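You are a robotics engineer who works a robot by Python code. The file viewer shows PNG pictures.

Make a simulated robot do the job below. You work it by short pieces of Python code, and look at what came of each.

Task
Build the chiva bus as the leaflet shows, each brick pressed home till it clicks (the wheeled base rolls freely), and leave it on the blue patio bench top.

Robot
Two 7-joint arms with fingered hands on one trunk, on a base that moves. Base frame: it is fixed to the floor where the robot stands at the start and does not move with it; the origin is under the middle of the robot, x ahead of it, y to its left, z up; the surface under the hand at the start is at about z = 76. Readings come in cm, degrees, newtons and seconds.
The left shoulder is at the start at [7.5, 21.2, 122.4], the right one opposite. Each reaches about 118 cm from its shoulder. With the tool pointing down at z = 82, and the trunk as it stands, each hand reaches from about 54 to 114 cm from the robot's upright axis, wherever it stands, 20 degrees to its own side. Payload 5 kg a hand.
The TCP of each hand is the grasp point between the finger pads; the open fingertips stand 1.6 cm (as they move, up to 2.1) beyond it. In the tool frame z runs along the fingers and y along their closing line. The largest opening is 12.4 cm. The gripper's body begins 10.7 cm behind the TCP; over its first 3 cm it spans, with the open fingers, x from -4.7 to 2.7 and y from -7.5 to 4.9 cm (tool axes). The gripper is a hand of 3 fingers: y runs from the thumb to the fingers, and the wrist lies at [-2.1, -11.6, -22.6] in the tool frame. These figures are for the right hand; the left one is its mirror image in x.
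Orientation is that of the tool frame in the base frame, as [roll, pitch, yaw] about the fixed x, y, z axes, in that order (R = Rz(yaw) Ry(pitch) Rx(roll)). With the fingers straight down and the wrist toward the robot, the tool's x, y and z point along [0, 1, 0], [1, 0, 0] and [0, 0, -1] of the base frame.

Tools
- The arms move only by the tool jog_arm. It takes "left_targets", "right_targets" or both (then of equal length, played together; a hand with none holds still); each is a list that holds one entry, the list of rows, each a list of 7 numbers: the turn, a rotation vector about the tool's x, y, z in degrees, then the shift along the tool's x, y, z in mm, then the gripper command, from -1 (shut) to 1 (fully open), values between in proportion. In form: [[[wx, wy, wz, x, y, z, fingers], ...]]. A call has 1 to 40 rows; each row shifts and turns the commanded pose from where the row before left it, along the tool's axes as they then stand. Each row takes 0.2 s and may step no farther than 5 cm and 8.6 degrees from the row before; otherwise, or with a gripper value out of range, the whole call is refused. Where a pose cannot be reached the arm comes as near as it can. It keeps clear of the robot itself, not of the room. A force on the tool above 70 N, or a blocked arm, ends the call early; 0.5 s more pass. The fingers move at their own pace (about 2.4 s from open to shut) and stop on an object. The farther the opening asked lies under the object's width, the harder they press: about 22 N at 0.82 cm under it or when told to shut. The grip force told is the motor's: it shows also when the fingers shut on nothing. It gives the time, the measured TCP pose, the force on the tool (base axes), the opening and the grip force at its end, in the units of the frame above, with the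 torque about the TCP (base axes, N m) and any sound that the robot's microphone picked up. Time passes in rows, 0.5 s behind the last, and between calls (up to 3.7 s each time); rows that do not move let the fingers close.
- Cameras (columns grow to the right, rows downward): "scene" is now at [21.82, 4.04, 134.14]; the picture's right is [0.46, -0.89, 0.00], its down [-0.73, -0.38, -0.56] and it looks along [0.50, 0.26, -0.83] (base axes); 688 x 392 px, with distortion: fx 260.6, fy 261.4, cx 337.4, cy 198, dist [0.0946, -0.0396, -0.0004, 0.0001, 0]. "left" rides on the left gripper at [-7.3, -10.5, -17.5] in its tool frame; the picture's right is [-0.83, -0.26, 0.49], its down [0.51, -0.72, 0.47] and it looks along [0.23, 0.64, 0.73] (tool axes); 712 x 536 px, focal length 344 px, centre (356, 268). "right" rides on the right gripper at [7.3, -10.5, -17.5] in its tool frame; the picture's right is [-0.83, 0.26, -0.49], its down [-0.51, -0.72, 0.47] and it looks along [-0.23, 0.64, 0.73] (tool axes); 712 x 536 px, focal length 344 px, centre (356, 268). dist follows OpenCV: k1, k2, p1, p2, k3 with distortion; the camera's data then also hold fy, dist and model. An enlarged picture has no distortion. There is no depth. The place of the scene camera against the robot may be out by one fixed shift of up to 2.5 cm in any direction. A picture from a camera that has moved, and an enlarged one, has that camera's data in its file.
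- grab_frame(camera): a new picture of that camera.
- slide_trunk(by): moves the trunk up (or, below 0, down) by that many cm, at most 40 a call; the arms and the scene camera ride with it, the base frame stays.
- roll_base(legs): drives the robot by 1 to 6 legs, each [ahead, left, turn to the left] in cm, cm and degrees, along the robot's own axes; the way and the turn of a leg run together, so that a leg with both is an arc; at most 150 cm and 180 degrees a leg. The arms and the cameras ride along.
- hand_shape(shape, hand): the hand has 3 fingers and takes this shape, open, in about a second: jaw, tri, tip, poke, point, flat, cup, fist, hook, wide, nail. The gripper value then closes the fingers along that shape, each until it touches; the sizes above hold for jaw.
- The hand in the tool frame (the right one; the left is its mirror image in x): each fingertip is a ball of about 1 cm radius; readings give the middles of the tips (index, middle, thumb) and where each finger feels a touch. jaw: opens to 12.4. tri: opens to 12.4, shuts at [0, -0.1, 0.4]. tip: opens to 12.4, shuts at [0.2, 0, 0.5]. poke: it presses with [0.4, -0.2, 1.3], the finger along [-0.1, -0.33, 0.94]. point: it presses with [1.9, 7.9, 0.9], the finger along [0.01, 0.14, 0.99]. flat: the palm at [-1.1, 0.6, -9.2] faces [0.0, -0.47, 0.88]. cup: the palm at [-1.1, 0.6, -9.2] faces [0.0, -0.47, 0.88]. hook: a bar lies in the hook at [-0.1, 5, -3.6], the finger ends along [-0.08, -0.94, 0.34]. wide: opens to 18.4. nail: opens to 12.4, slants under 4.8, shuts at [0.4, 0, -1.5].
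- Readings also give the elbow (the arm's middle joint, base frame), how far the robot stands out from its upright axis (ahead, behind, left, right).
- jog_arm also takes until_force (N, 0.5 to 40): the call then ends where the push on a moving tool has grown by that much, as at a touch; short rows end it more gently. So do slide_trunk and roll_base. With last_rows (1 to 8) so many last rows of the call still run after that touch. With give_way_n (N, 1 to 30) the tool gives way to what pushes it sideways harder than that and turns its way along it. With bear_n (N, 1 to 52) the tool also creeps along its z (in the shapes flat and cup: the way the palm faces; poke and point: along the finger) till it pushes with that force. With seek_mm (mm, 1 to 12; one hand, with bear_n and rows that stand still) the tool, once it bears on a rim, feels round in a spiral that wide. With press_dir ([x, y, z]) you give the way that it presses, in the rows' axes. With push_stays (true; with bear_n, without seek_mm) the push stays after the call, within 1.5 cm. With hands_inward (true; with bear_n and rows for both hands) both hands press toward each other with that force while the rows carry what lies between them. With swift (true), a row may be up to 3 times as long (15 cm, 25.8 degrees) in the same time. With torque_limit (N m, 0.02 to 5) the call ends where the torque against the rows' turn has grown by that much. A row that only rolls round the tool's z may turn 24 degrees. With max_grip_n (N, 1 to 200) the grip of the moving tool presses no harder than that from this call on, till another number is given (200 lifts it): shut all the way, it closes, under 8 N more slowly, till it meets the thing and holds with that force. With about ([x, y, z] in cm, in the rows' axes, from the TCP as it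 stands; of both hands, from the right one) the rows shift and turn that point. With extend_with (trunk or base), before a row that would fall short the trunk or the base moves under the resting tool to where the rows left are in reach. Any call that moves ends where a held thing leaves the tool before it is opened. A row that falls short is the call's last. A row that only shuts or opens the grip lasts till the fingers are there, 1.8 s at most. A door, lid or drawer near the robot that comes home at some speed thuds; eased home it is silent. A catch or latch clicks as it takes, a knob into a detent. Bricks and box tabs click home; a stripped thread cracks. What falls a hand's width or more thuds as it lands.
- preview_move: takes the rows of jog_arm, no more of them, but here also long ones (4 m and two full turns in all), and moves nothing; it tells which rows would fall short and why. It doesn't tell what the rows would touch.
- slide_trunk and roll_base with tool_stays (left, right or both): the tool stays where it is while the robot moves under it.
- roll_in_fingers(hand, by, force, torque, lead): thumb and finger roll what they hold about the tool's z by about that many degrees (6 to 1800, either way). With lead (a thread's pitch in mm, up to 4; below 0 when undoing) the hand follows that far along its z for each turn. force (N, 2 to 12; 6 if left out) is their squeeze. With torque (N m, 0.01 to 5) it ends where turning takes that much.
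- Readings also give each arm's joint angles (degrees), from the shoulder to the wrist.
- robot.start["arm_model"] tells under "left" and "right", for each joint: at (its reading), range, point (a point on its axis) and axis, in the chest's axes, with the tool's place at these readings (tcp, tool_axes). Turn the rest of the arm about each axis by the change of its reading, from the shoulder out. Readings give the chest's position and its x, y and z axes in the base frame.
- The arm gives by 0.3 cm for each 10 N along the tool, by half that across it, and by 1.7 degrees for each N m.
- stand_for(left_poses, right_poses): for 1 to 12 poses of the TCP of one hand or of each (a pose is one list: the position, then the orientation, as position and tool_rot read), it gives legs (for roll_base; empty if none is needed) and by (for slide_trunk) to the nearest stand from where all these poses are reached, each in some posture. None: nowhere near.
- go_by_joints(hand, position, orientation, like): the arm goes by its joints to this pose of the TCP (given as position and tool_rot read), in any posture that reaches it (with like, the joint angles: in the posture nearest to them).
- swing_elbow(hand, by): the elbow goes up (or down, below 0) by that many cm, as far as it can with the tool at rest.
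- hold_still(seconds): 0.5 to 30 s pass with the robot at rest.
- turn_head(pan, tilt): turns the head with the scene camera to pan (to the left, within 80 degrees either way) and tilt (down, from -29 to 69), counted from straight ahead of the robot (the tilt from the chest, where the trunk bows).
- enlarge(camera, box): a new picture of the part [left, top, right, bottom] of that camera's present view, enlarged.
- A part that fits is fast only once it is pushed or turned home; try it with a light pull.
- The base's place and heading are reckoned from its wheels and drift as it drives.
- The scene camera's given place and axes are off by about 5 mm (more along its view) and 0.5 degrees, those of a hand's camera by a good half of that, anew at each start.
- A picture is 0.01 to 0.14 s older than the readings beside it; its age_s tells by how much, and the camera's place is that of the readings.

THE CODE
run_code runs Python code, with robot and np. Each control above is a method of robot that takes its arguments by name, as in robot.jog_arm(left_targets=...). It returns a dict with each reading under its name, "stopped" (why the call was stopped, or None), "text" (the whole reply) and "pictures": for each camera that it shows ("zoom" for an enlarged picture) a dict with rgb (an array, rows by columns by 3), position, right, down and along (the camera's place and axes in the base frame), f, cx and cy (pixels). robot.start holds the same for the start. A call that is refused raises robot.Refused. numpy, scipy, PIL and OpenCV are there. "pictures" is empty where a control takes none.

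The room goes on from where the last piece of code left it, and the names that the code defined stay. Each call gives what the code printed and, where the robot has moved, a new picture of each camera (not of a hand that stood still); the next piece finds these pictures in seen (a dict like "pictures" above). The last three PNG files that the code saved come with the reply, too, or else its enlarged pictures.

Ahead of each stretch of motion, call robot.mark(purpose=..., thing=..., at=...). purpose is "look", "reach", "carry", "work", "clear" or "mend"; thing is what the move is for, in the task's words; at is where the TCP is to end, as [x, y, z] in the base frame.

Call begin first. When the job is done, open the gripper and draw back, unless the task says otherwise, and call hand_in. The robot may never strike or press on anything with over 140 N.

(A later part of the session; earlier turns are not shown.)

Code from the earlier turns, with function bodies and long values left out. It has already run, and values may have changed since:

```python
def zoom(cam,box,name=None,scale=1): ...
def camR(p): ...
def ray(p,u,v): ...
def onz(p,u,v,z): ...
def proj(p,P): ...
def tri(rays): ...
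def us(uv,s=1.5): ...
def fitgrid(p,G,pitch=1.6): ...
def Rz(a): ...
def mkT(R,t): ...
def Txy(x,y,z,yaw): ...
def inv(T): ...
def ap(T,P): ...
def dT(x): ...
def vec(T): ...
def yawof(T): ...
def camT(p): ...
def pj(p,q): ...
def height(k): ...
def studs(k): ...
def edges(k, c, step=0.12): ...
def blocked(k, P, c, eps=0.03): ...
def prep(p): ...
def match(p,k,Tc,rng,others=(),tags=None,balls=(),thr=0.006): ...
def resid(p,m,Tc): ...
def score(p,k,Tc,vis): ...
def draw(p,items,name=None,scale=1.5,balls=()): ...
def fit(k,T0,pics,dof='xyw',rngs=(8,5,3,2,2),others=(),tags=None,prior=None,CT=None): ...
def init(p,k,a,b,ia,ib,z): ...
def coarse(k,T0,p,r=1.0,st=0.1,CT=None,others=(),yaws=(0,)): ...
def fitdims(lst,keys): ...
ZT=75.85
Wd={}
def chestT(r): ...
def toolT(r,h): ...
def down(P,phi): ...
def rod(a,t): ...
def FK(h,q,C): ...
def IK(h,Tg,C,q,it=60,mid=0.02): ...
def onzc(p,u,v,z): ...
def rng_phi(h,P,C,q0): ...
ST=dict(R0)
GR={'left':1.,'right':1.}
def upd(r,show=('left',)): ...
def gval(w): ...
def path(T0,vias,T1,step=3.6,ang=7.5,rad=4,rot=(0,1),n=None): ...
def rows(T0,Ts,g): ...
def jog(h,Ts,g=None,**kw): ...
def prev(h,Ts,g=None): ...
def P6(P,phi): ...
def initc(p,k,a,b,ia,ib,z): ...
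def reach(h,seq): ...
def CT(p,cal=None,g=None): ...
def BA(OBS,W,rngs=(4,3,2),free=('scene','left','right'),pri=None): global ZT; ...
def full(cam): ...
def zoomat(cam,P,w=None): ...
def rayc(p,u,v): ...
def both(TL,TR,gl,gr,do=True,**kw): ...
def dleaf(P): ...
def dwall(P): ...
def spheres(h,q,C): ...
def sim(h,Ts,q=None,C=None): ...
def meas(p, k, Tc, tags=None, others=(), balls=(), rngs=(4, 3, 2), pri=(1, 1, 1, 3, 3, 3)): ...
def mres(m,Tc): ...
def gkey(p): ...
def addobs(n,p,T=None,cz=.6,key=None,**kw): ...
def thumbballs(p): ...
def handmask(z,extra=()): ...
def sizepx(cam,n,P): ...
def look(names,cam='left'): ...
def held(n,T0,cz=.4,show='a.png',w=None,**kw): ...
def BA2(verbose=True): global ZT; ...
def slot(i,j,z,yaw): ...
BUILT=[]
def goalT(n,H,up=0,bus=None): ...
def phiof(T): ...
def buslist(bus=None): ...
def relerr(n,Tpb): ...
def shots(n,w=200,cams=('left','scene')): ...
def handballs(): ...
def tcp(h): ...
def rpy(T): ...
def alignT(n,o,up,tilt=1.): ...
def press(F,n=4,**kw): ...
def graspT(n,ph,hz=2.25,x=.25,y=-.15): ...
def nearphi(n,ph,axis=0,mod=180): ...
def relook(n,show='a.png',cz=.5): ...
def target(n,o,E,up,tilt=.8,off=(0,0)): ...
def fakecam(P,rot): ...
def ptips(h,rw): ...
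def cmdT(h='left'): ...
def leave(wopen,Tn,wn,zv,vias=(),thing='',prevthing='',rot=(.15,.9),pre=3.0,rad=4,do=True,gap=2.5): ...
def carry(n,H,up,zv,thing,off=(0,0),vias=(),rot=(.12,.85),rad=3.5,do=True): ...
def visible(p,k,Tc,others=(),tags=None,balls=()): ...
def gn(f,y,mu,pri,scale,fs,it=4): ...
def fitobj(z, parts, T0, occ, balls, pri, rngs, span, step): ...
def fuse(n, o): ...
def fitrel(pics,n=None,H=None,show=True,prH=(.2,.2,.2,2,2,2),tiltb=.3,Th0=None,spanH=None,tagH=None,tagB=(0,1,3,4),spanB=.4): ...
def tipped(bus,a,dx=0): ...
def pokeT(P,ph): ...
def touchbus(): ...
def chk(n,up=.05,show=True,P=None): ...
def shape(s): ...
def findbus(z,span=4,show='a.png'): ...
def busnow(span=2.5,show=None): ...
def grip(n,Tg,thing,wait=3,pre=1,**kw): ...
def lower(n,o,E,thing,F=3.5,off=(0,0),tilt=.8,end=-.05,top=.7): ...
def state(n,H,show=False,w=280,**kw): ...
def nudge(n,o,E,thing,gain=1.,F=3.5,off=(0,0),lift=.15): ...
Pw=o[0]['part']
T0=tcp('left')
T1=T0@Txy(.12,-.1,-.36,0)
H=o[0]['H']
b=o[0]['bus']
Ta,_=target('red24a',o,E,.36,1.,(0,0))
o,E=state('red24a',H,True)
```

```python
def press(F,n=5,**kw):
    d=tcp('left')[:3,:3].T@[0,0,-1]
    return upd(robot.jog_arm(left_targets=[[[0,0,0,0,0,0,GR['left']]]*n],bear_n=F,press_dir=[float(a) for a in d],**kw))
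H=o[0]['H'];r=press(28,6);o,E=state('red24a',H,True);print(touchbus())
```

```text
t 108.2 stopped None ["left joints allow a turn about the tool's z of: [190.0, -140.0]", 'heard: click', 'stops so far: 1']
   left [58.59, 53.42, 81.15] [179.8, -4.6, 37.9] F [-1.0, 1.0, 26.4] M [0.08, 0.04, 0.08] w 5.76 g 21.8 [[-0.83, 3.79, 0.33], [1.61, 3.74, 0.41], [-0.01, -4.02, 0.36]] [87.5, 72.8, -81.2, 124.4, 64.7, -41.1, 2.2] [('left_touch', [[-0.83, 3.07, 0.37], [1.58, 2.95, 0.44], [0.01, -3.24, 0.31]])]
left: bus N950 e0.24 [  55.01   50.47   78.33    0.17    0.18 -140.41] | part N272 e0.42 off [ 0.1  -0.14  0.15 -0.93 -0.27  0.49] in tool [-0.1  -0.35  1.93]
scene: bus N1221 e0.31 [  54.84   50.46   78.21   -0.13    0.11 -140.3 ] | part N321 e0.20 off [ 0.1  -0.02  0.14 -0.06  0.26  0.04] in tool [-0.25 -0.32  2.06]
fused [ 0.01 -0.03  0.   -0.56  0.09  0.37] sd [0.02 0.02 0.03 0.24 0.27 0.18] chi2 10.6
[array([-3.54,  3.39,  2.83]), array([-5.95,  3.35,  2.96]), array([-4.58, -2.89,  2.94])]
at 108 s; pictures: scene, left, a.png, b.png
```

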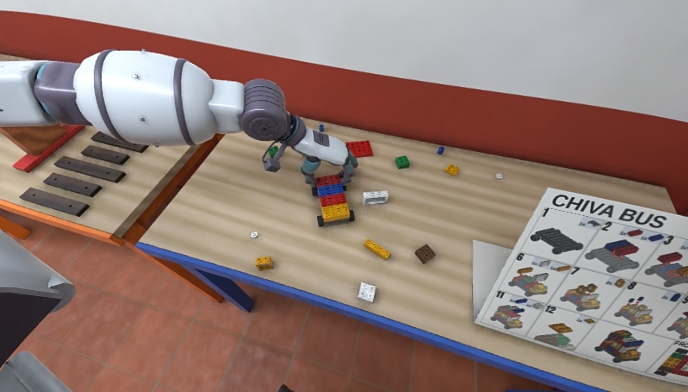

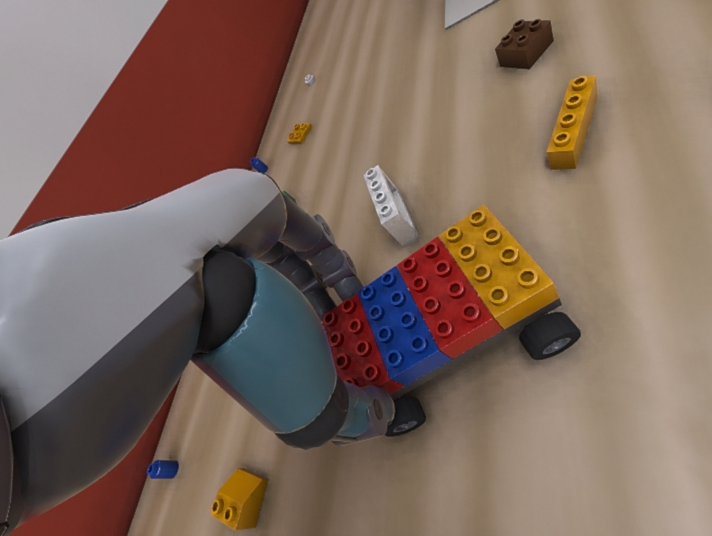

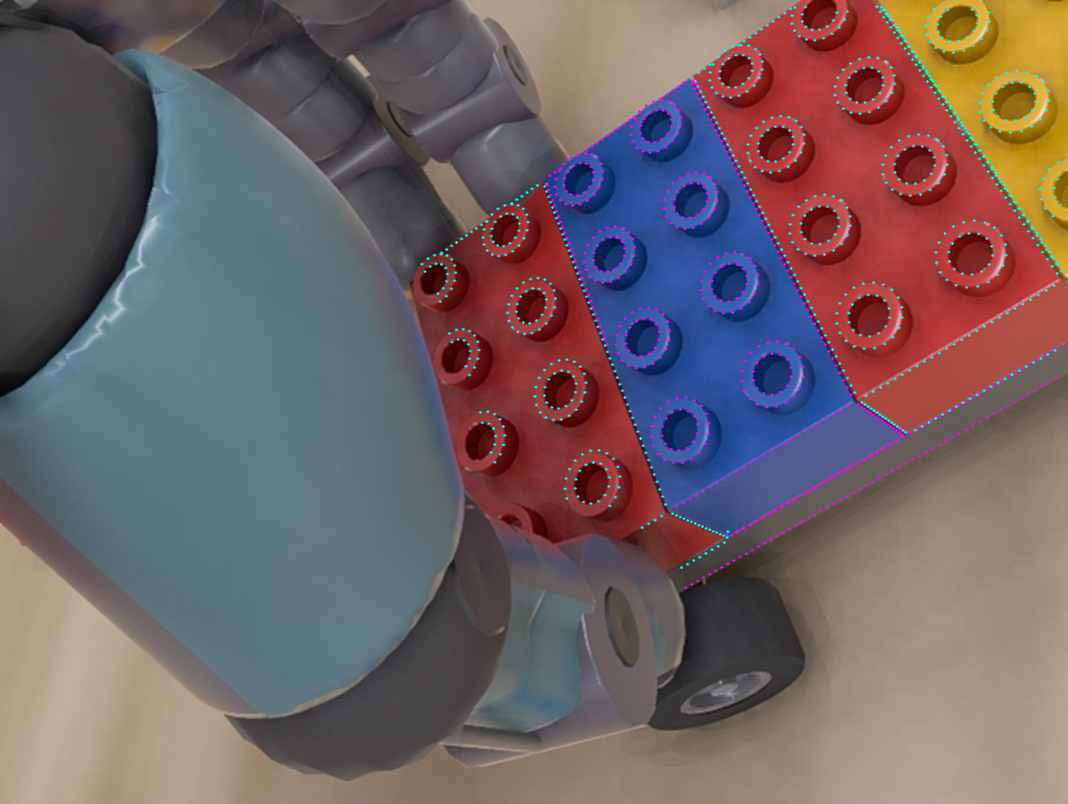

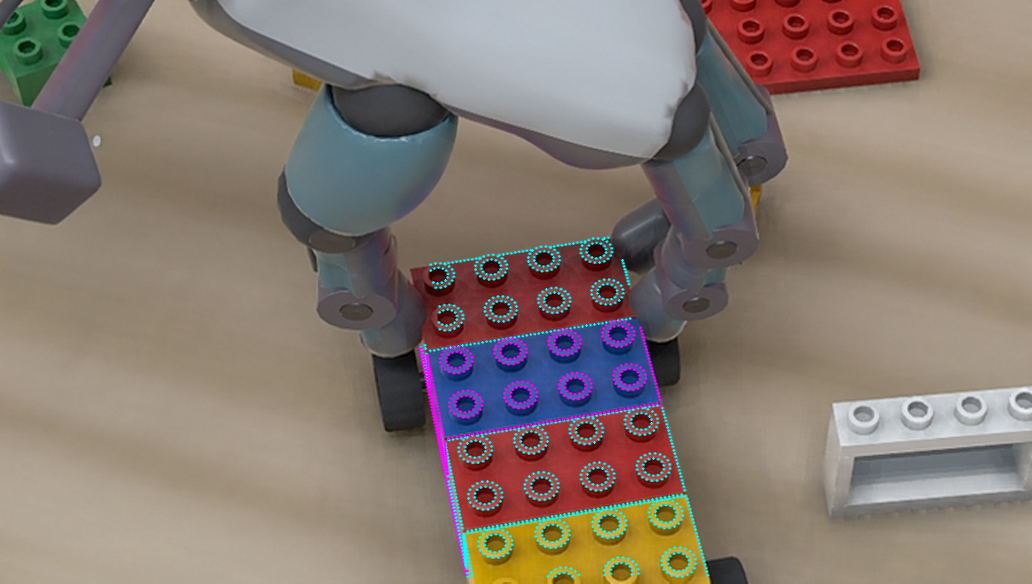

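```python
BUILT.append('red24a');Wd['bus']=Txy(54.95,50.48,ZT+2.24,-140.35)
Tg=graspT('green1',nearphi('green1',-50,mod=90),hz=2.38,x=.3)
leave(7.4,Tg,5.2,ZT+8.6,thing='green 2x2 brick',prevthing='red 2x4 brick',rad=2.5,gap=2.0)
dz=relook('green1','c.png');o=busnow(1)
Tg=graspT('green1',nearphi('green1',-50,mod=90),hz=2.38+dz*.7,x=.3);GR['left']=gval(4.6)
r=grip('green1',Tg,'green 2x2 brick');H=held('green1',Wd['green1'],show='a.png')
```

```text
cmd-meas [-0.11  0.25 -1.49] [ 0.22 -0.28 -0.01] 6
left leaf (36.0, 'hand', 0) wall (15.4, 'hand', 8) err 0.0 q [ 83.  83. -79. 107.  87. -32. -14.] elbow [ 15.96  97.14 117.55]
  release [-1.0, 0.5, -0.5] 7.17 []
t 112.3 stopped None ["left joints allow a turn about the tool's z of: [170.0, -160.0]", 'stops so far: 1']
   left [62.95, 74.6, 81.21] [-180.0, -0.1, 56.7] F [0.1, 0.6, -0.4] M [0.02, -0.01, 0.0] w 5.27 g 0.0 [[-0.83, 3.6, 0.51], [1.62, 3.59, 0.48], [0.04, -3.67, 0.28]] [83.3, 84.1, -75.7, 108.5, 88.0, -35.2, -13.1] []
  elbow [15.08, 97.43, 118.43] err [-0.15  0.04  0.1 ]
green1 262 0.27 moved [-0.12  0.04  0.07] 0.14
[array([332.23,  -0.  ,   0.1 ,  -1.2 ]), array([327.86,  -0.  ,   0.1 ,   0.  ])] [array([235.25,   0.7 ,   0.1 ,  -1.2 ])]
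scene: bus N1971 e0.29 [  54.98   50.4    78.19   -0.02    0.08 -140.96]
bus [  54.98   50.39   78.13    0.      0.   -140.96]
  cmd-meas [ 0.15 -0.06 -0.08] [-0.03 -0.18  0.09] 6
t 114.9 stopped None ["left joints allow a turn about the tool's z of: [170.0, -160.0]", 'stops so far: 1']
   left [62.81, 74.68, 78.46] [-179.9, -0.1, 56.7] F [-0.5, -0.3, 1.5] M [0.06, 0.05, -0.01] w 2.65 g 21.4 [[-0.83, 2.13, 0.42], [1.66, 2.06, 0.52], [0.0, -2.52, 0.31]] [85.4, 83.0, -81.1, 107.0, 87.3, -32.1, -13.5] [('left_touch', [[-0.85, 1.49, 0.63], [1.55, 1.45, 0.59], [-0.03, -1.73, 0.58]])]
green1 N 208 e 0.27 world [62.91 75.09 75.88] rpy [  0.15  -1.15 -30.86] in tool [ 0.29 -0.2   2.63] sd [0.01 0.01 0.02 0.1  0.14 0.08]
at 115 s; pictures: scene, left, c.png, a.png
```

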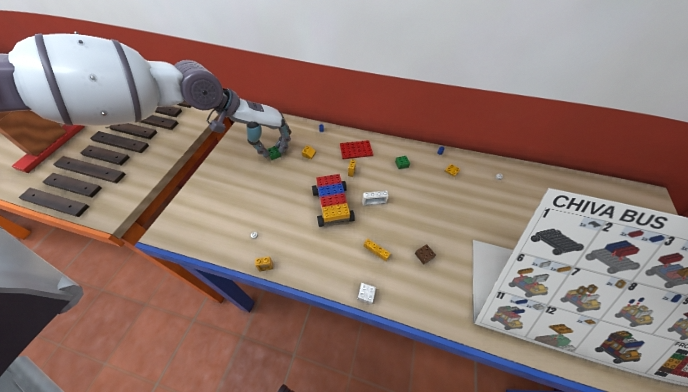

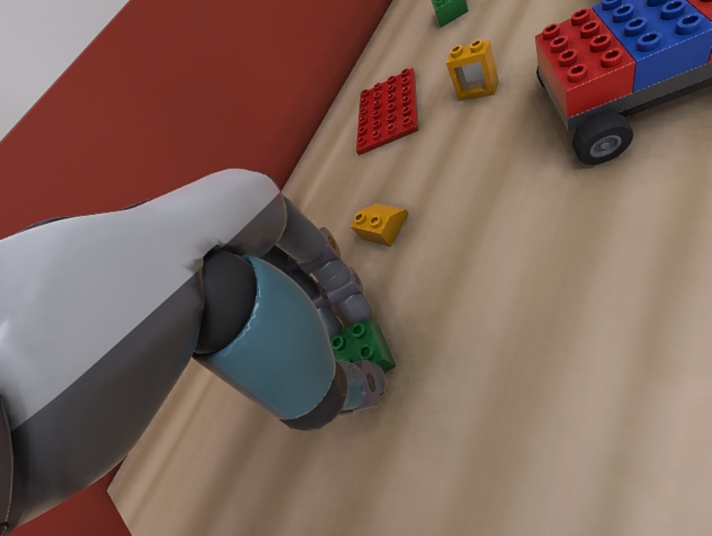

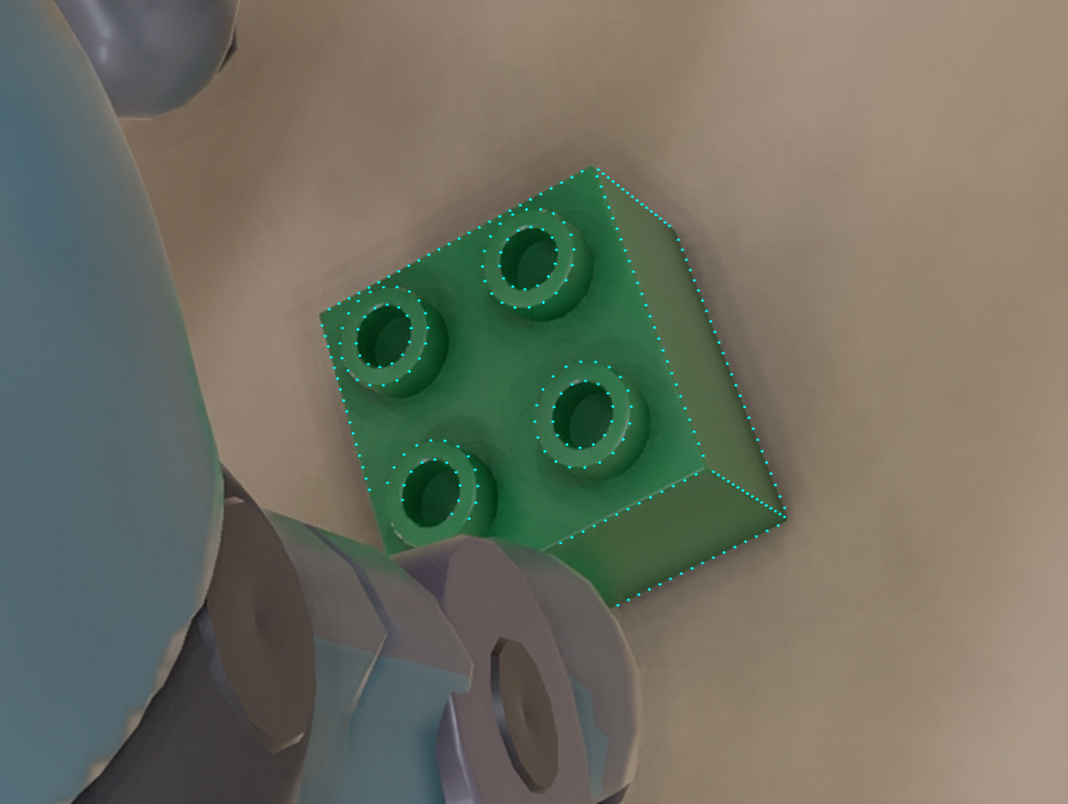

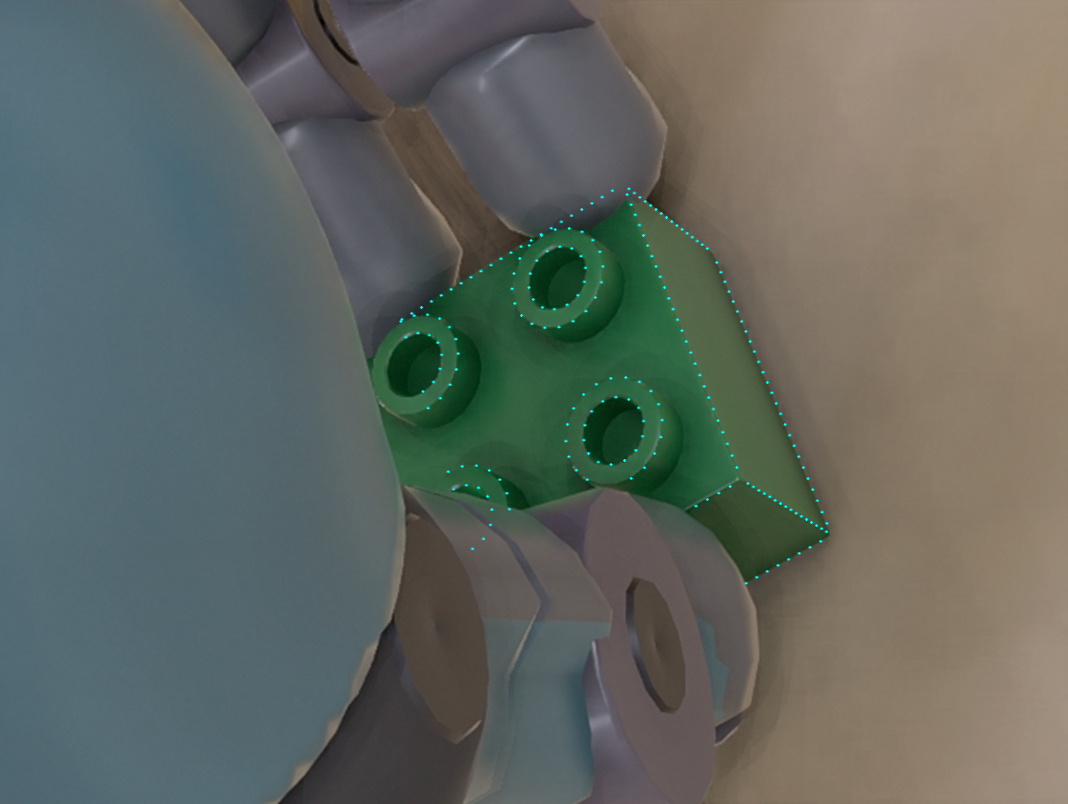

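```python
robot.mark(purpose='carry',thing='green 2x2 brick',at=list(goalT('green1',H)[:3,3]))
T0=tcp('left');T1=T0.copy();T1[2,3]+=1.5
r=jog('left',path(T0,[],T1,n=2));H=held('green1',tcp('left')@H,cz=.2,show=None)
if H[2,3]<2.72:
    r=carry('green1',H,1.0,ZT+10,'green 2x2 brick',rad=2.5)
    o,E=state('green1',H,True,w=220,tagH=None)
```

```text
t 115.7 stopped None ["left joints allow a turn about the tool's z of: [170.0, -160.0]", 'stops so far: 1']
   left [62.8, 74.58, 79.87] [180.0, 0.0, 57.2] F [0.0, 0.3, -0.3] M [-0.01, 0.03, 0.01] w 2.52 g 22.2 [[-0.83, 2.13, 0.42], [1.58, 2.05, 0.51], [0.0, -2.52, 0.31]] [86.0, 83.5, -80.2, 107.9, 86.8, -33.3, -12.0] [('left_touch', [[-0.95, 1.48, 0.6], [1.52, 1.29, 0.62], [-0.02, -1.76, 0.65]])]
green1 N 207 e 0.26 world [62.86 74.79 77.18] rpy [ -0.7   -1.22 -29.86] in tool [ 0.27 -0.2   2.66] sd [0.02 0.01 0.02 0.11 0.15 0.09]
  cmd-meas [ 0.02  0.26 -0.03] [-0.11 -0.13  0.12] 6
left leaf (33.4, 'hand', 11) wall (15.4, 'hand', 0) err 0.0 q [ 87.  73. -76. 128.  71. -47.   1.] elbow [ 23.2   94.79 114.04]
phi -53.9908843318093 12
t 118.7 stopped None ["left joints allow a turn about the tool's z of: [190.0, -140.0]", 'stops so far: 1']
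   left [56.21, 50.91, 84.83] [-178.8, -0.9, 36.1] F [-0.1, -0.5, 0.6] M [0.01, 0.03, 0.0] w 2.52 g 21.8 [[-0.83, 2.13, 0.42], [1.58, 2.05, 0.51], [0.0, -2.52, 0.31]] [89.5, 72.7, -79.0, 128.1, 70.9, -46.5, 2.2] [('left_touch', [[-0.91, 1.5, 0.62], [1.49, 1.27, 0.62], [0.01, -1.73, 0.54]])]
  elbow [23.55, 95.05, 114.41] err [ 0.07 -0.17  0.18]
left: bus N1123 e0.35 [  55.03   50.46   78.26    0.26    0.1  -140.93] | part N186 e0.17 off [ 0.15  0.21  1.05  0.06 -0.16 -0.1 ] in tool [ 0.26 -0.21  2.66]
scene: bus N1249 e0.31 [  54.94   50.38   78.23   -0.14    0.1  -140.85] | part N253 e0.18 off [ 0.09  0.17  1.07 -0.13  0.7  -0.01] in tool [ 0.19 -0.21  2.67]
fused [ 0.15  0.18  1.1   0.07 -0.01 -0.07] sd [0.01 0.01 0.02 0.21 0.18 0.17] chi2 16.6
at 119 s; pictures: scene, left, a.png, b.png
```

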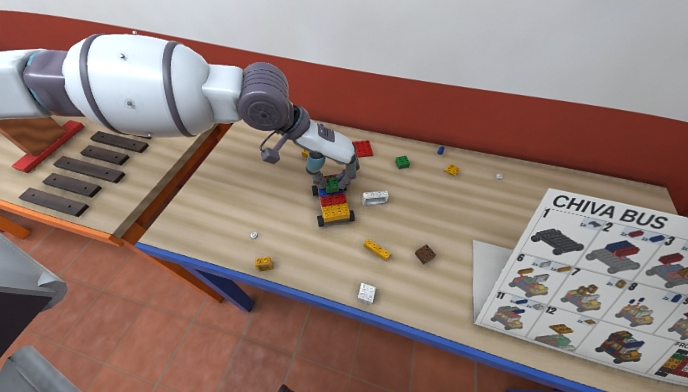

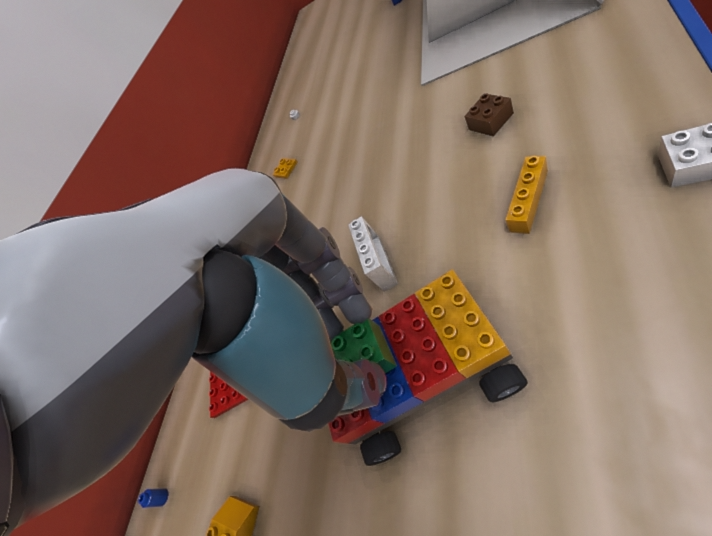

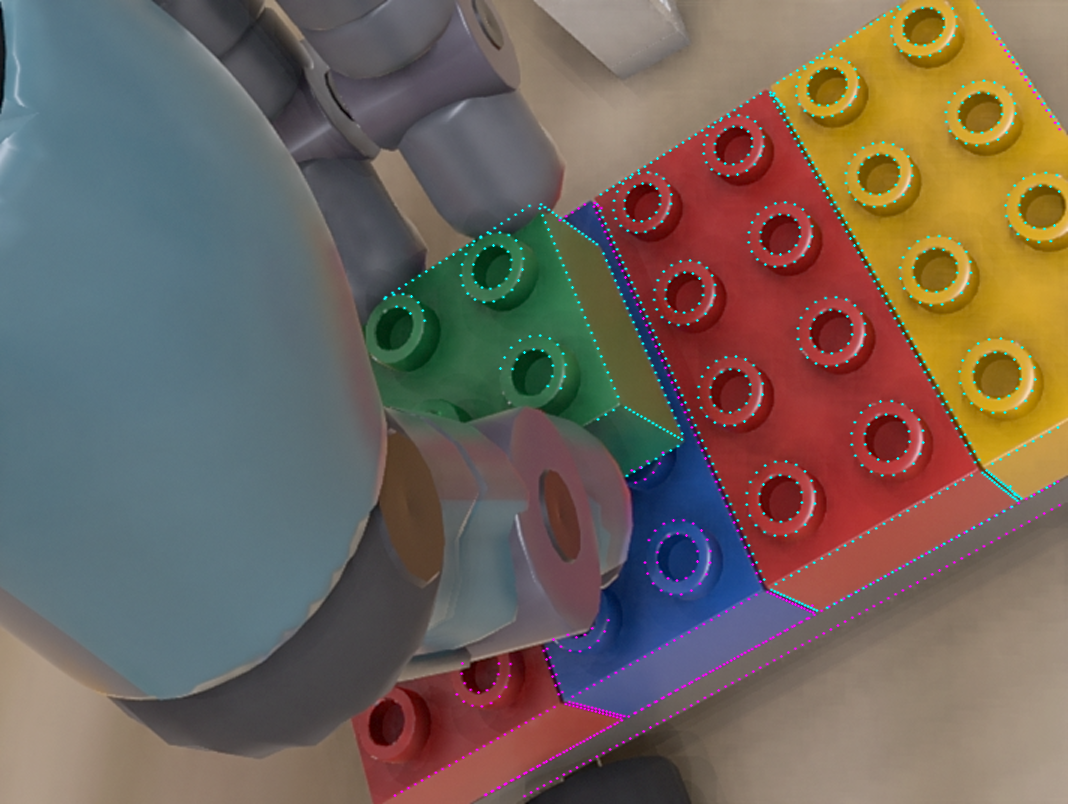

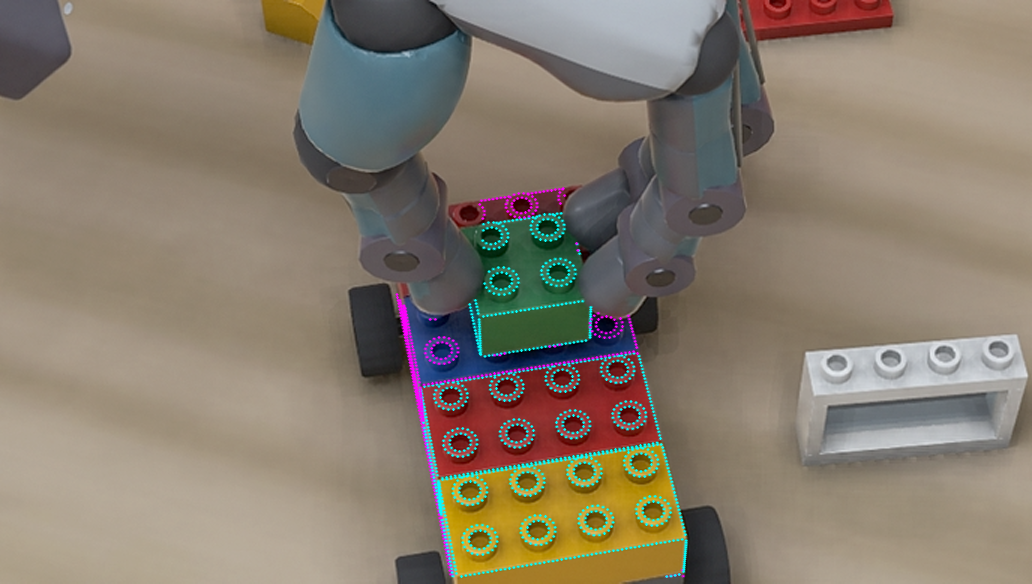

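```python
def setbus(o): b=o[0]['bus'];Wd['bus']=Txy(b[0,3],b[1,3],ZT+2.24,yawof(b))
def hover(n,o,E,thing,up=.62,off=(0,0),tilt=.8,**kw):
    assert o[0]['chi']<60 and abs(E[0])<.9 and abs(E[1])<.9 and max(abs(E[3:5]))<7,'doubtful fit'
    setbus(o);Ta,_=target(n,o,E,up,tilt,off)
    robot.mark(purpose='carry',thing=thing,at=[float(a) for a in Ta[:3,3]-[0,0,up]])
    jog('left',path(tcp('left'),[],Ta,n=2)+[Ta]);return state(n,o[0]['H'],**kw)
def lower(n,o,E,thing,F=3.5,off=(0,0),tilt=.5,end=-.05,gain=.9,**kw):
    assert o[0]['chi']<60 and abs(E[0])<.3 and abs(E[1])<.3 and max(abs(E[3:5]))<6,'doubtful fit'
    Eg=E.copy();Eg[:2]*=gain;Eg[5]*=.7;setbus(o)
    Ta,_=target(n,o,Eg,E[2]-.05,tilt,off);Tb_,_=target(n,o,Eg,end,tilt,off)
    robot.mark(purpose='work',thing=thing,at=[float(a) for a in Tb_[:3,3]])
    jog('left',[Ta,Ta]+path(Ta,[],Tb_,n=4),until_force=F);return state(n,o[0]['H'],**kw)
clicked=lambda r:'click' in r['text']
o,E=hover('green1',o,E,'green 2x2 brick',w=220)
o,E=lower('green1',o,E,'green 2x2 brick',w=220)
if max(abs(E[:2]))<.08 and E[2]<.37:
    r=press(13,5);o,E=state('green1',o[0]['H'],True,w=220)
```

```text
t 119.4 stopped None ["left joints allow a turn about the tool's z of: [190.0, -140.0]", 'stops so far: 1']
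   left [56.1, 51.11, 84.28] [-178.8, -0.9, 36.1] F [0.2, 0.4, -0.6] M [0.0, 0.03, 0.02] w 2.5 g 22.2 [[-0.83, 2.13, 0.42], [1.56, 1.97, 0.45], [-0.11, -2.51, 0.35]] [89.1, 72.9, -79.2, 127.7, 70.9, -45.9, 1.7] [('left_touch', [[-0.9, 1.4, 0.67], [1.52, 1.3, 0.55], [-0.09, -1.83, 0.6]])]
left: bus N1044 e0.33 [  55.13   50.34   78.11    0.19    0.2  -140.95] | part N146 e0.30 off [-0.06  0.03  0.52  0.68 -0.18 -0.54] in tool [ 0.26 -0.19  2.68]
scene: bus N1207 e0.30 [  54.94   50.39   78.23   -0.18    0.1  -140.83] | part N200 e0.27 off [-0.13 -0.03  0.55  0.54  0.91 -0.55] in tool [ 0.21 -0.38  2.54]
fused [-0.03 -0.02  0.6   0.65  0.01 -0.52] sd [0.01 0.02 0.02 0.25 0.21 0.18] chi2 12.3
t 121.0 stopped stopped in row 6 (left hand): the force on the tool changed by as much as was asked; the commanded pose now lies on the row's line, as far along as the tool got ["left joints allow a turn about the tool's z of: [190.0, -140.0]", 'stops so far: 1', "stopped in row 6 (left hand): the force on the tool changed by as much as was asked; the commanded pose now lies on the row's line, as far along as the tool got"]
   left [56.21, 51.08, 84.07] [-178.4, -0.9, 36.5] F [0.6, -0.8, 1.6] M [-0.06, 0.01, -0.02] w 2.46 g 21.5 [[-0.88, 1.91, 0.48], [1.56, 1.97, 0.45], [-0.05, -2.52, 0.27]] [88.9, 72.6, -79.1, 127.8, 70.0, -46.5, 2.7] [('left_touch', [[-0.86, 1.41, 0.54], [1.52, 1.35, 0.55], [-0.03, -1.75, 0.73]])]
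left: bus N1037 e0.34 [  55.03   50.52   78.33    0.23    0.11 -140.96] | part N146 e0.25 off [-0.06 -0.06  0.35  0.79  0.15 -0.24] in tool [ 0.24 -0.23  2.67]
scene: bus N1185 e0.31 [  54.91   50.37   78.22   -0.2     0.13 -140.81] | part N193 e0.22 off [-0.05 -0.12  0.47  0.3   1.09  0.02] in tool [ 0.03 -0.22  2.66]
fused [-0.06 -0.08  0.39  0.76  0.33 -0.22] sd [0.01 0.02 0.02 0.25 0.21 0.18] chi2 17.8
at 121 s; pictures: scene, left, 581_zoom.png, 584_zoom.png, 586_zoom.png
```

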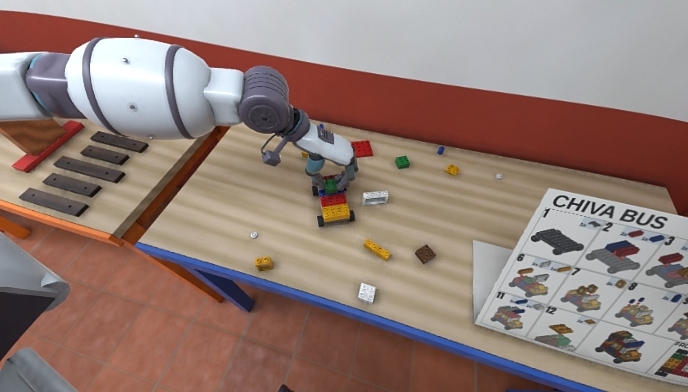

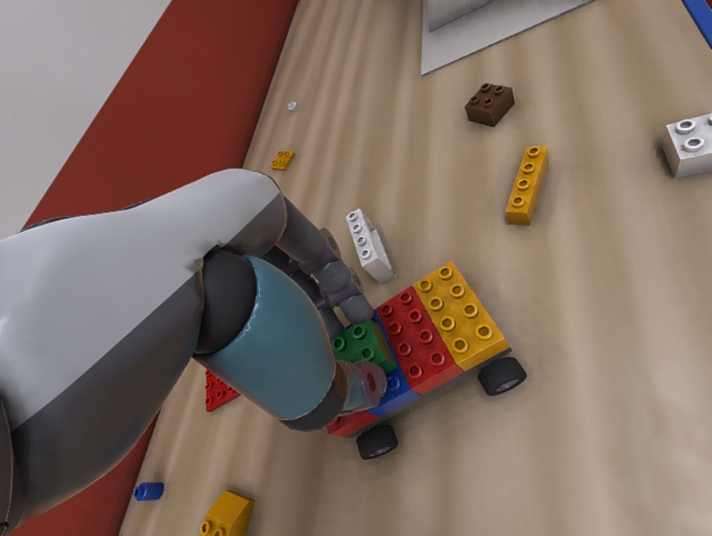

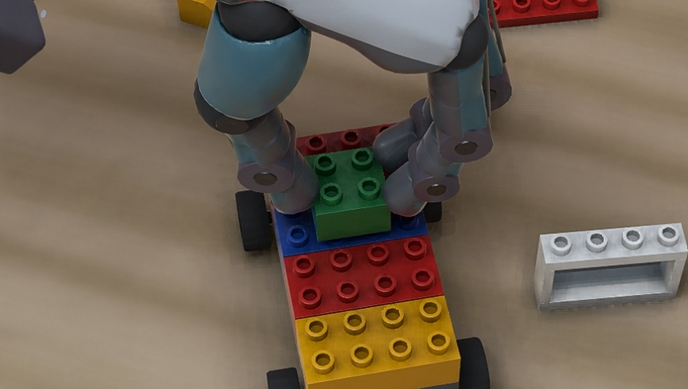

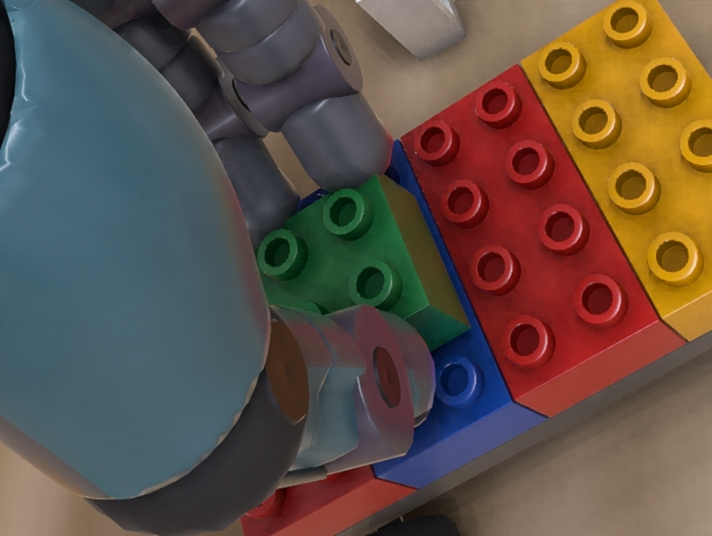

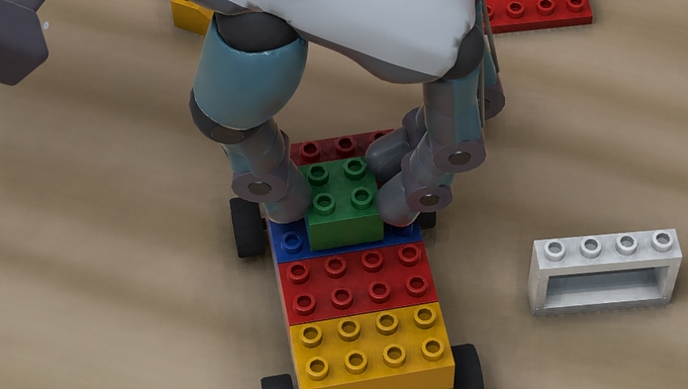

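```python
def nudge(n,o,E,thing,gain=1.,F=3.5,off=(0,0),lift=.35,tilt=.5,**kw):
    Eg=E.copy();Eg[:2]*=gain;Eg[5]*=.7;setbus(o)
    un=max(0,ST['left_force'][2])*.045;T0=tcp('left');Tu=T0.copy();Tu[2,3]+=lift*.6+un;Ta,_=target(n,o,Eg,E[2]+lift+un,tilt,off);Tb_,_=target(n,o,Eg,-.05+un,tilt,off)
    robot.mark(purpose='work',thing=thing,at=[float(a) for a in Tb_[:3,3]])
    jog('left',[Tu,Ta,Ta]+path(Ta,[],Tb_,n=5),until_force=F);return state(n,o[0]['H'],**kw)
o,E=nudge('green1',o,E,'green 2x2 brick',w=220)
if max(abs(E[:2]))<.07 and E[2]<.37:
    r=press(13,5);o,E=state('green1',o[0]['H'],True,w=220)
```

```text
t 123.3 stopped stopped in row 8 (left hand): the force on the tool changed by as much as was asked; the commanded pose now lies on the row's line, as far along as the tool got ["left joints allow a turn about the tool's z of: [190.0, -140.0]", 'stops so far: 1', "stopped in row 8 (left hand): the force on the tool changed by as much as was asked; the commanded pose now lies on the row's line, as far along as the tool got"]
   left [56.04, 50.92, 83.91] [-177.7, -0.6, 36.5] F [-0.6, -0.1, 1.0] M [0.02, 0.0, -0.03] w 2.44 g 22.2 [[-0.88, 1.91, 0.48], [1.56, 1.97, 0.45], [-0.05, -2.52, 0.27]] [88.9, 72.1, -78.9, 127.6, 70.3, -47.4, 2.9] [('left_touch', [[-0.89, 1.39, 0.51], [1.49, 1.25, 0.53], [-0.03, -1.76, 0.74]])]
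left: bus N1006 e0.37 [  54.99   50.32   78.2     0.19    0.19 -141.08] | part N150 e0.22 off [-0.03  0.06  0.25  0.57  0.32 -0.23] in tool [ 0.27 -0.21  2.7 ]
scene: bus N1166 e0.36 [  54.83   50.29   78.23   -0.27    0.09 -140.87] | part N190 e0.23 off [-0.06  0.02  0.28  0.37  1.06 -0.16] in tool [ 0.16 -0.3   2.65]
fused [-0.02  0.04  0.29  0.57  0.49 -0.24] sd [0.01 0.01 0.02 0.24 0.21 0.18] chi2 11.2
t 124.8 stopped None ["left joints allow a turn about the tool's z of: [190.0, -140.0]", 'stops so far: 1']
   left [56.16, 50.89, 83.69] [-177.8, -0.7, 36.5] F [-0.8, 0.1, 10.7] M [0.08, 0.02, -0.04] w 2.48 g 21.8 [[-0.88, 1.91, 0.48], [1.56, 1.97, 0.45], [-0.05, -2.52, 0.27]] [88.5, 71.9, -78.9, 127.3, 69.9, -47.1, 2.9] [('left_touch', [[-0.9, 1.35, 0.47], [1.46, 1.27, 0.56], [-0.01, -1.74, 0.7]])]
left: bus N997 e0.34 [  55.13   50.42   78.32    0.26    0.31 -140.97] | part N147 e0.26 off [-0.02  0.06 -0.04  1.13  0.6  -0.23] in tool [ 0.28 -0.23  2.63]
scene: bus N1169 e0.35 [  54.83   50.3    78.22   -0.25    0.08 -140.87] | part N194 e0.20 off [-0.11  0.03 -0.04  1.05  1.87 -0.12] in tool [ 0.07 -0.31  2.73]
fused [-0.02  0.03  0.01  1.16  0.91 -0.18] sd [0.01 0.01 0.02 0.25 0.22 0.18] chi2 20.9
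at 125 s; pictures: scene, left, a.png, b.png
```

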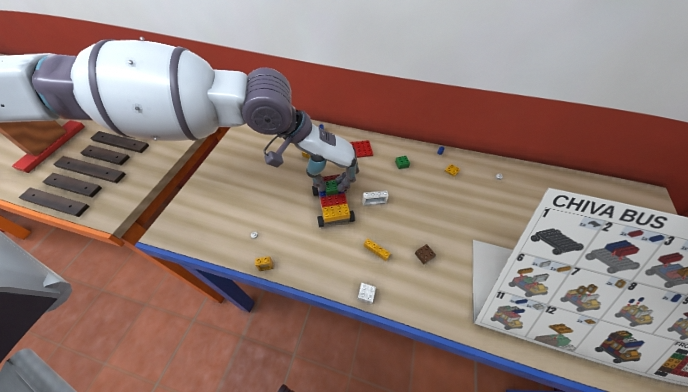

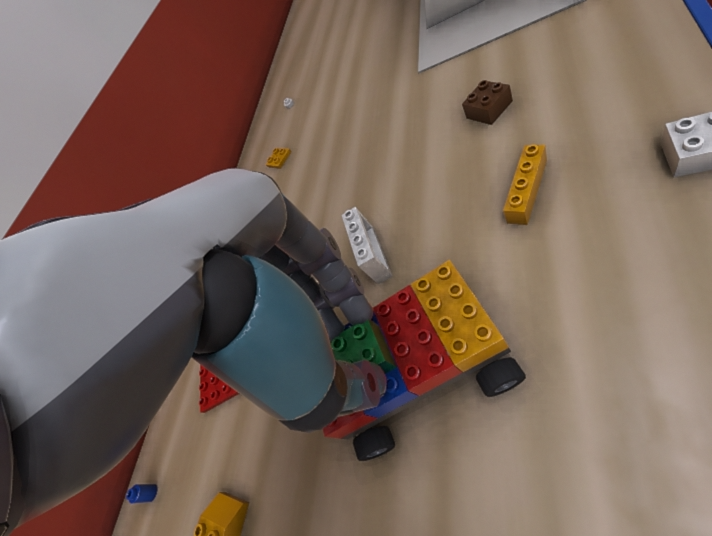

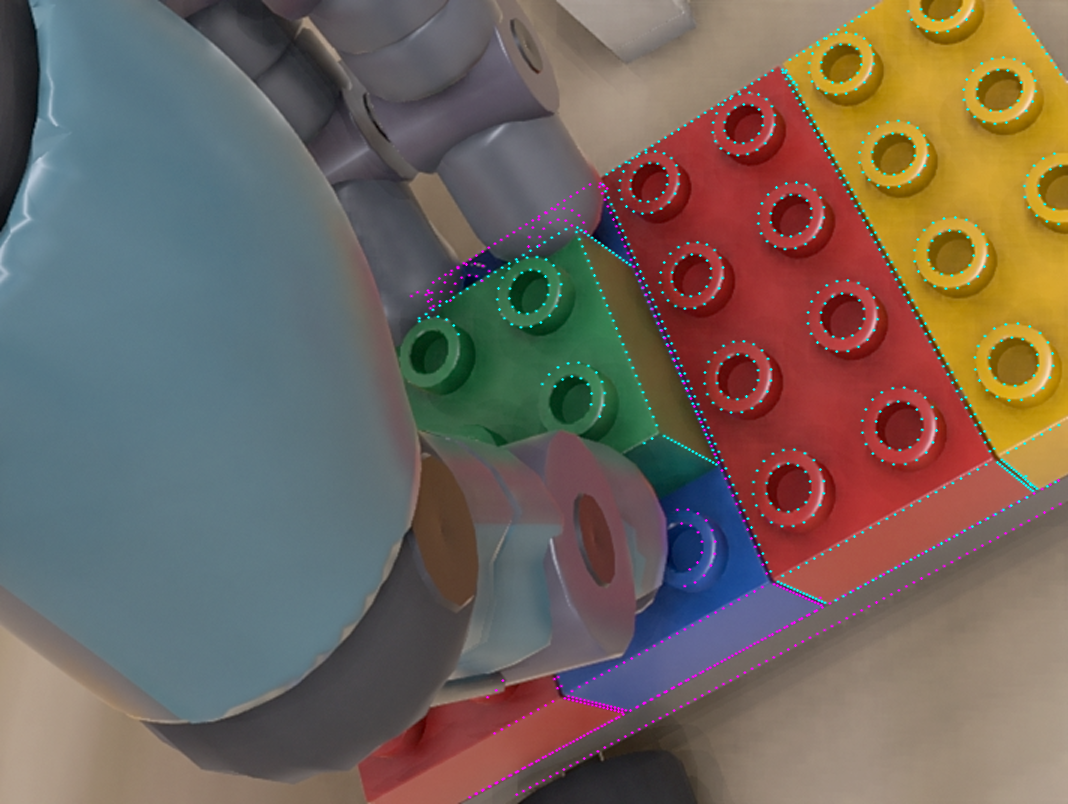

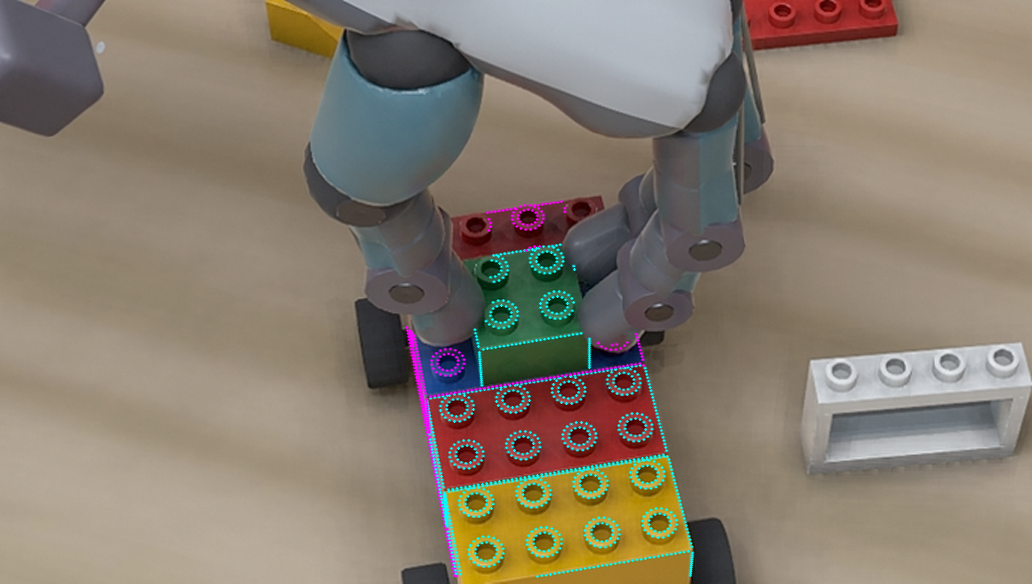

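```python
r=press(17,3);o,E=state('green1',o[0]['H'],False,w=220)
```

```text
t 125.5 stopped None ["left joints allow a turn about the tool's z of: [190.0, -140.0]", 'heard: click', 'stops so far: 1']
   left [56.08, 50.98, 83.55] [-177.7, -0.7, 36.5] F [0.3, 0.1, 15.8] M [0.09, 0.08, 0.01] w 2.48 g 22.0 [[-0.88, 1.91, 0.48], [1.56, 1.97, 0.45], [-0.05, -2.52, 0.27]] [88.4, 71.9, -78.9, 127.3, 69.8, -47.1, 2.9] [('left_touch', [[-0.92, 1.37, 0.56], [1.52, 1.34, 0.48], [-0.03, -1.75, 0.6]])]
left: bus N962 e0.32 [  54.91   50.3    78.21    0.26    0.35 -140.95] | part N147 e0.26 off [-0.03  0.08 -0.09  0.65  0.03 -0.33] in tool [ 0.27 -0.23  2.61]
scene: bus N1137 e0.32 [  54.81   50.27   78.2    -0.17    0.11 -140.92] | part N187 e0.21 off [-0.08  0.03 -0.04  0.46  1.12 -0.11] in tool [ 0.23 -0.29  2.57]
fused [-0.01  0.03 -0.01  0.63  0.32 -0.23] sd [0.01 0.01 0.02 0.25 0.22 0.18] chi2 13.8
at 126 s; pictures: scene, 601_zoom.png, 603_zoom.png
```

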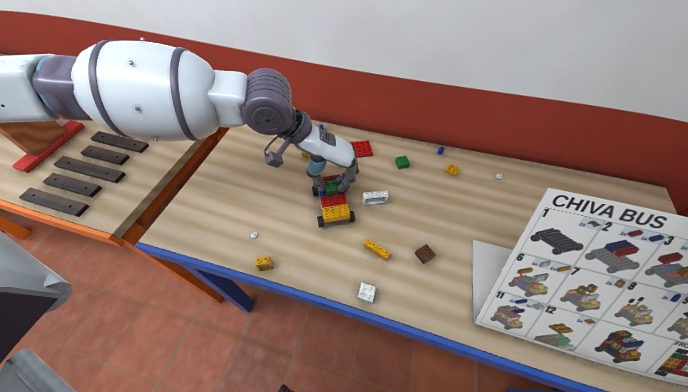

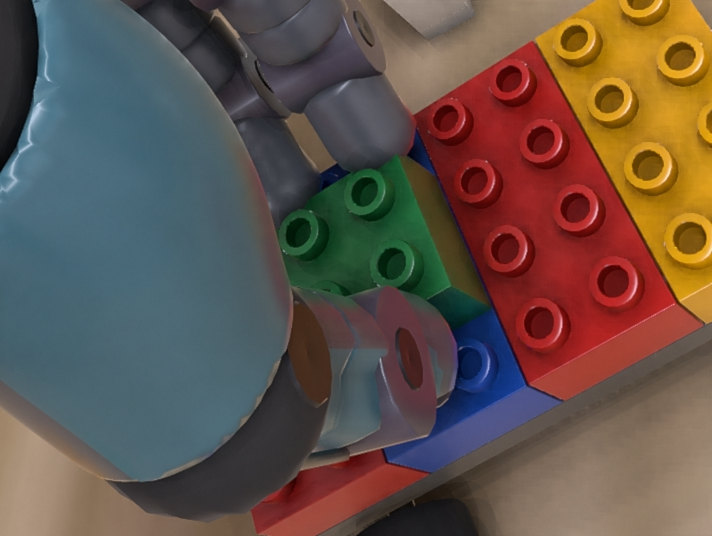

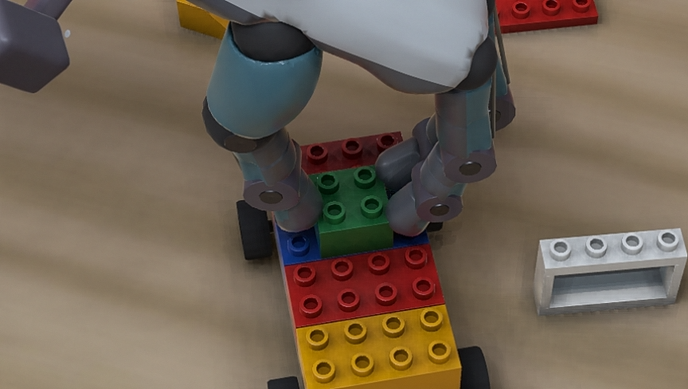

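```python
BUILT.append('green1');setbus(o)
ph=nearphi('slope',0,axis=90,mod=360);print(ph);Tg=graspT('slope',ph,hz=2.35,x=-.65,y=0)
leave(4.2,Tg,4.2,ZT+10.2,thing='yellow slope brick',prevthing='green 2x2 brick',rad=2.5,pre=4.0)
shape('tip');dz=relook('slope','c.png');o=busnow(1)
```

```text
6.270256703503847
  cmd-meas [-0.01  0.11 -0.84] [-0.11 -0.15 -0.04] 6
left leaf (33.2, 'hand', 0) wall (12.0, 'hand', 10) err 0.0 q [ 80.  71. -74. 115.  37. -56.  64.] elbow [ 23.07  94.44 111.79]
  release [-0.8, 0.7, -0.1] 4.27 []
t 130.0 stopped None ["left joints allow a turn about the tool's z of: [220.0, -120.0]", 'stops so far: 1']
   left [68.32, 66.59, 82.41] [-179.9, 0.2, 96.1] F [0.1, 0.4, 0.2] M [0.03, 0.02, 0.01] w 4.27 g 0.0 [[-0.9, 3.09, 0.55], [1.53, 3.06, 0.51], [-0.1, -3.23, 0.27]] [83.0, 72.6, -72.4, 116.7, 41.2, -58.7, 61.9] []
  elbow [22.89, 94.88, 113.25] err [ 0.11 -0.01  0.32]
t 130.9 stopped None ['stops so far: 1']
   left [68.31, 66.59, 82.42] [-179.9, 0.1, 96.1] F [-0.2, 0.8, 0.4] M [0.0, -0.01, 0.02] w 11.21 g 0.1 [[-0.03, 7.02, 0.26], [1.28, -0.4, -5.32], [-0.01, -6.99, 0.21]] [83.0, 72.6, -72.4, 116.8, 41.2, -58.8, 61.9] []
slope 255 0.36 moved [-0.    0.09  0.01] -0.79
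[array([345.83,   0.1 ,   0.  ,   0.  ]), array([305.29,   0.1 ,   0.  ,  -1.2 ])] [array([236.2,   0.8,   0. ,   0. ])]
scene: bus N2009 e0.30 [  54.78   50.21   78.21   -0.02    0.09 -141.14]
bus [  54.79   50.21   78.13    0.      0.   -141.14]
at 132 s; pictures: scene, left, c.png
```

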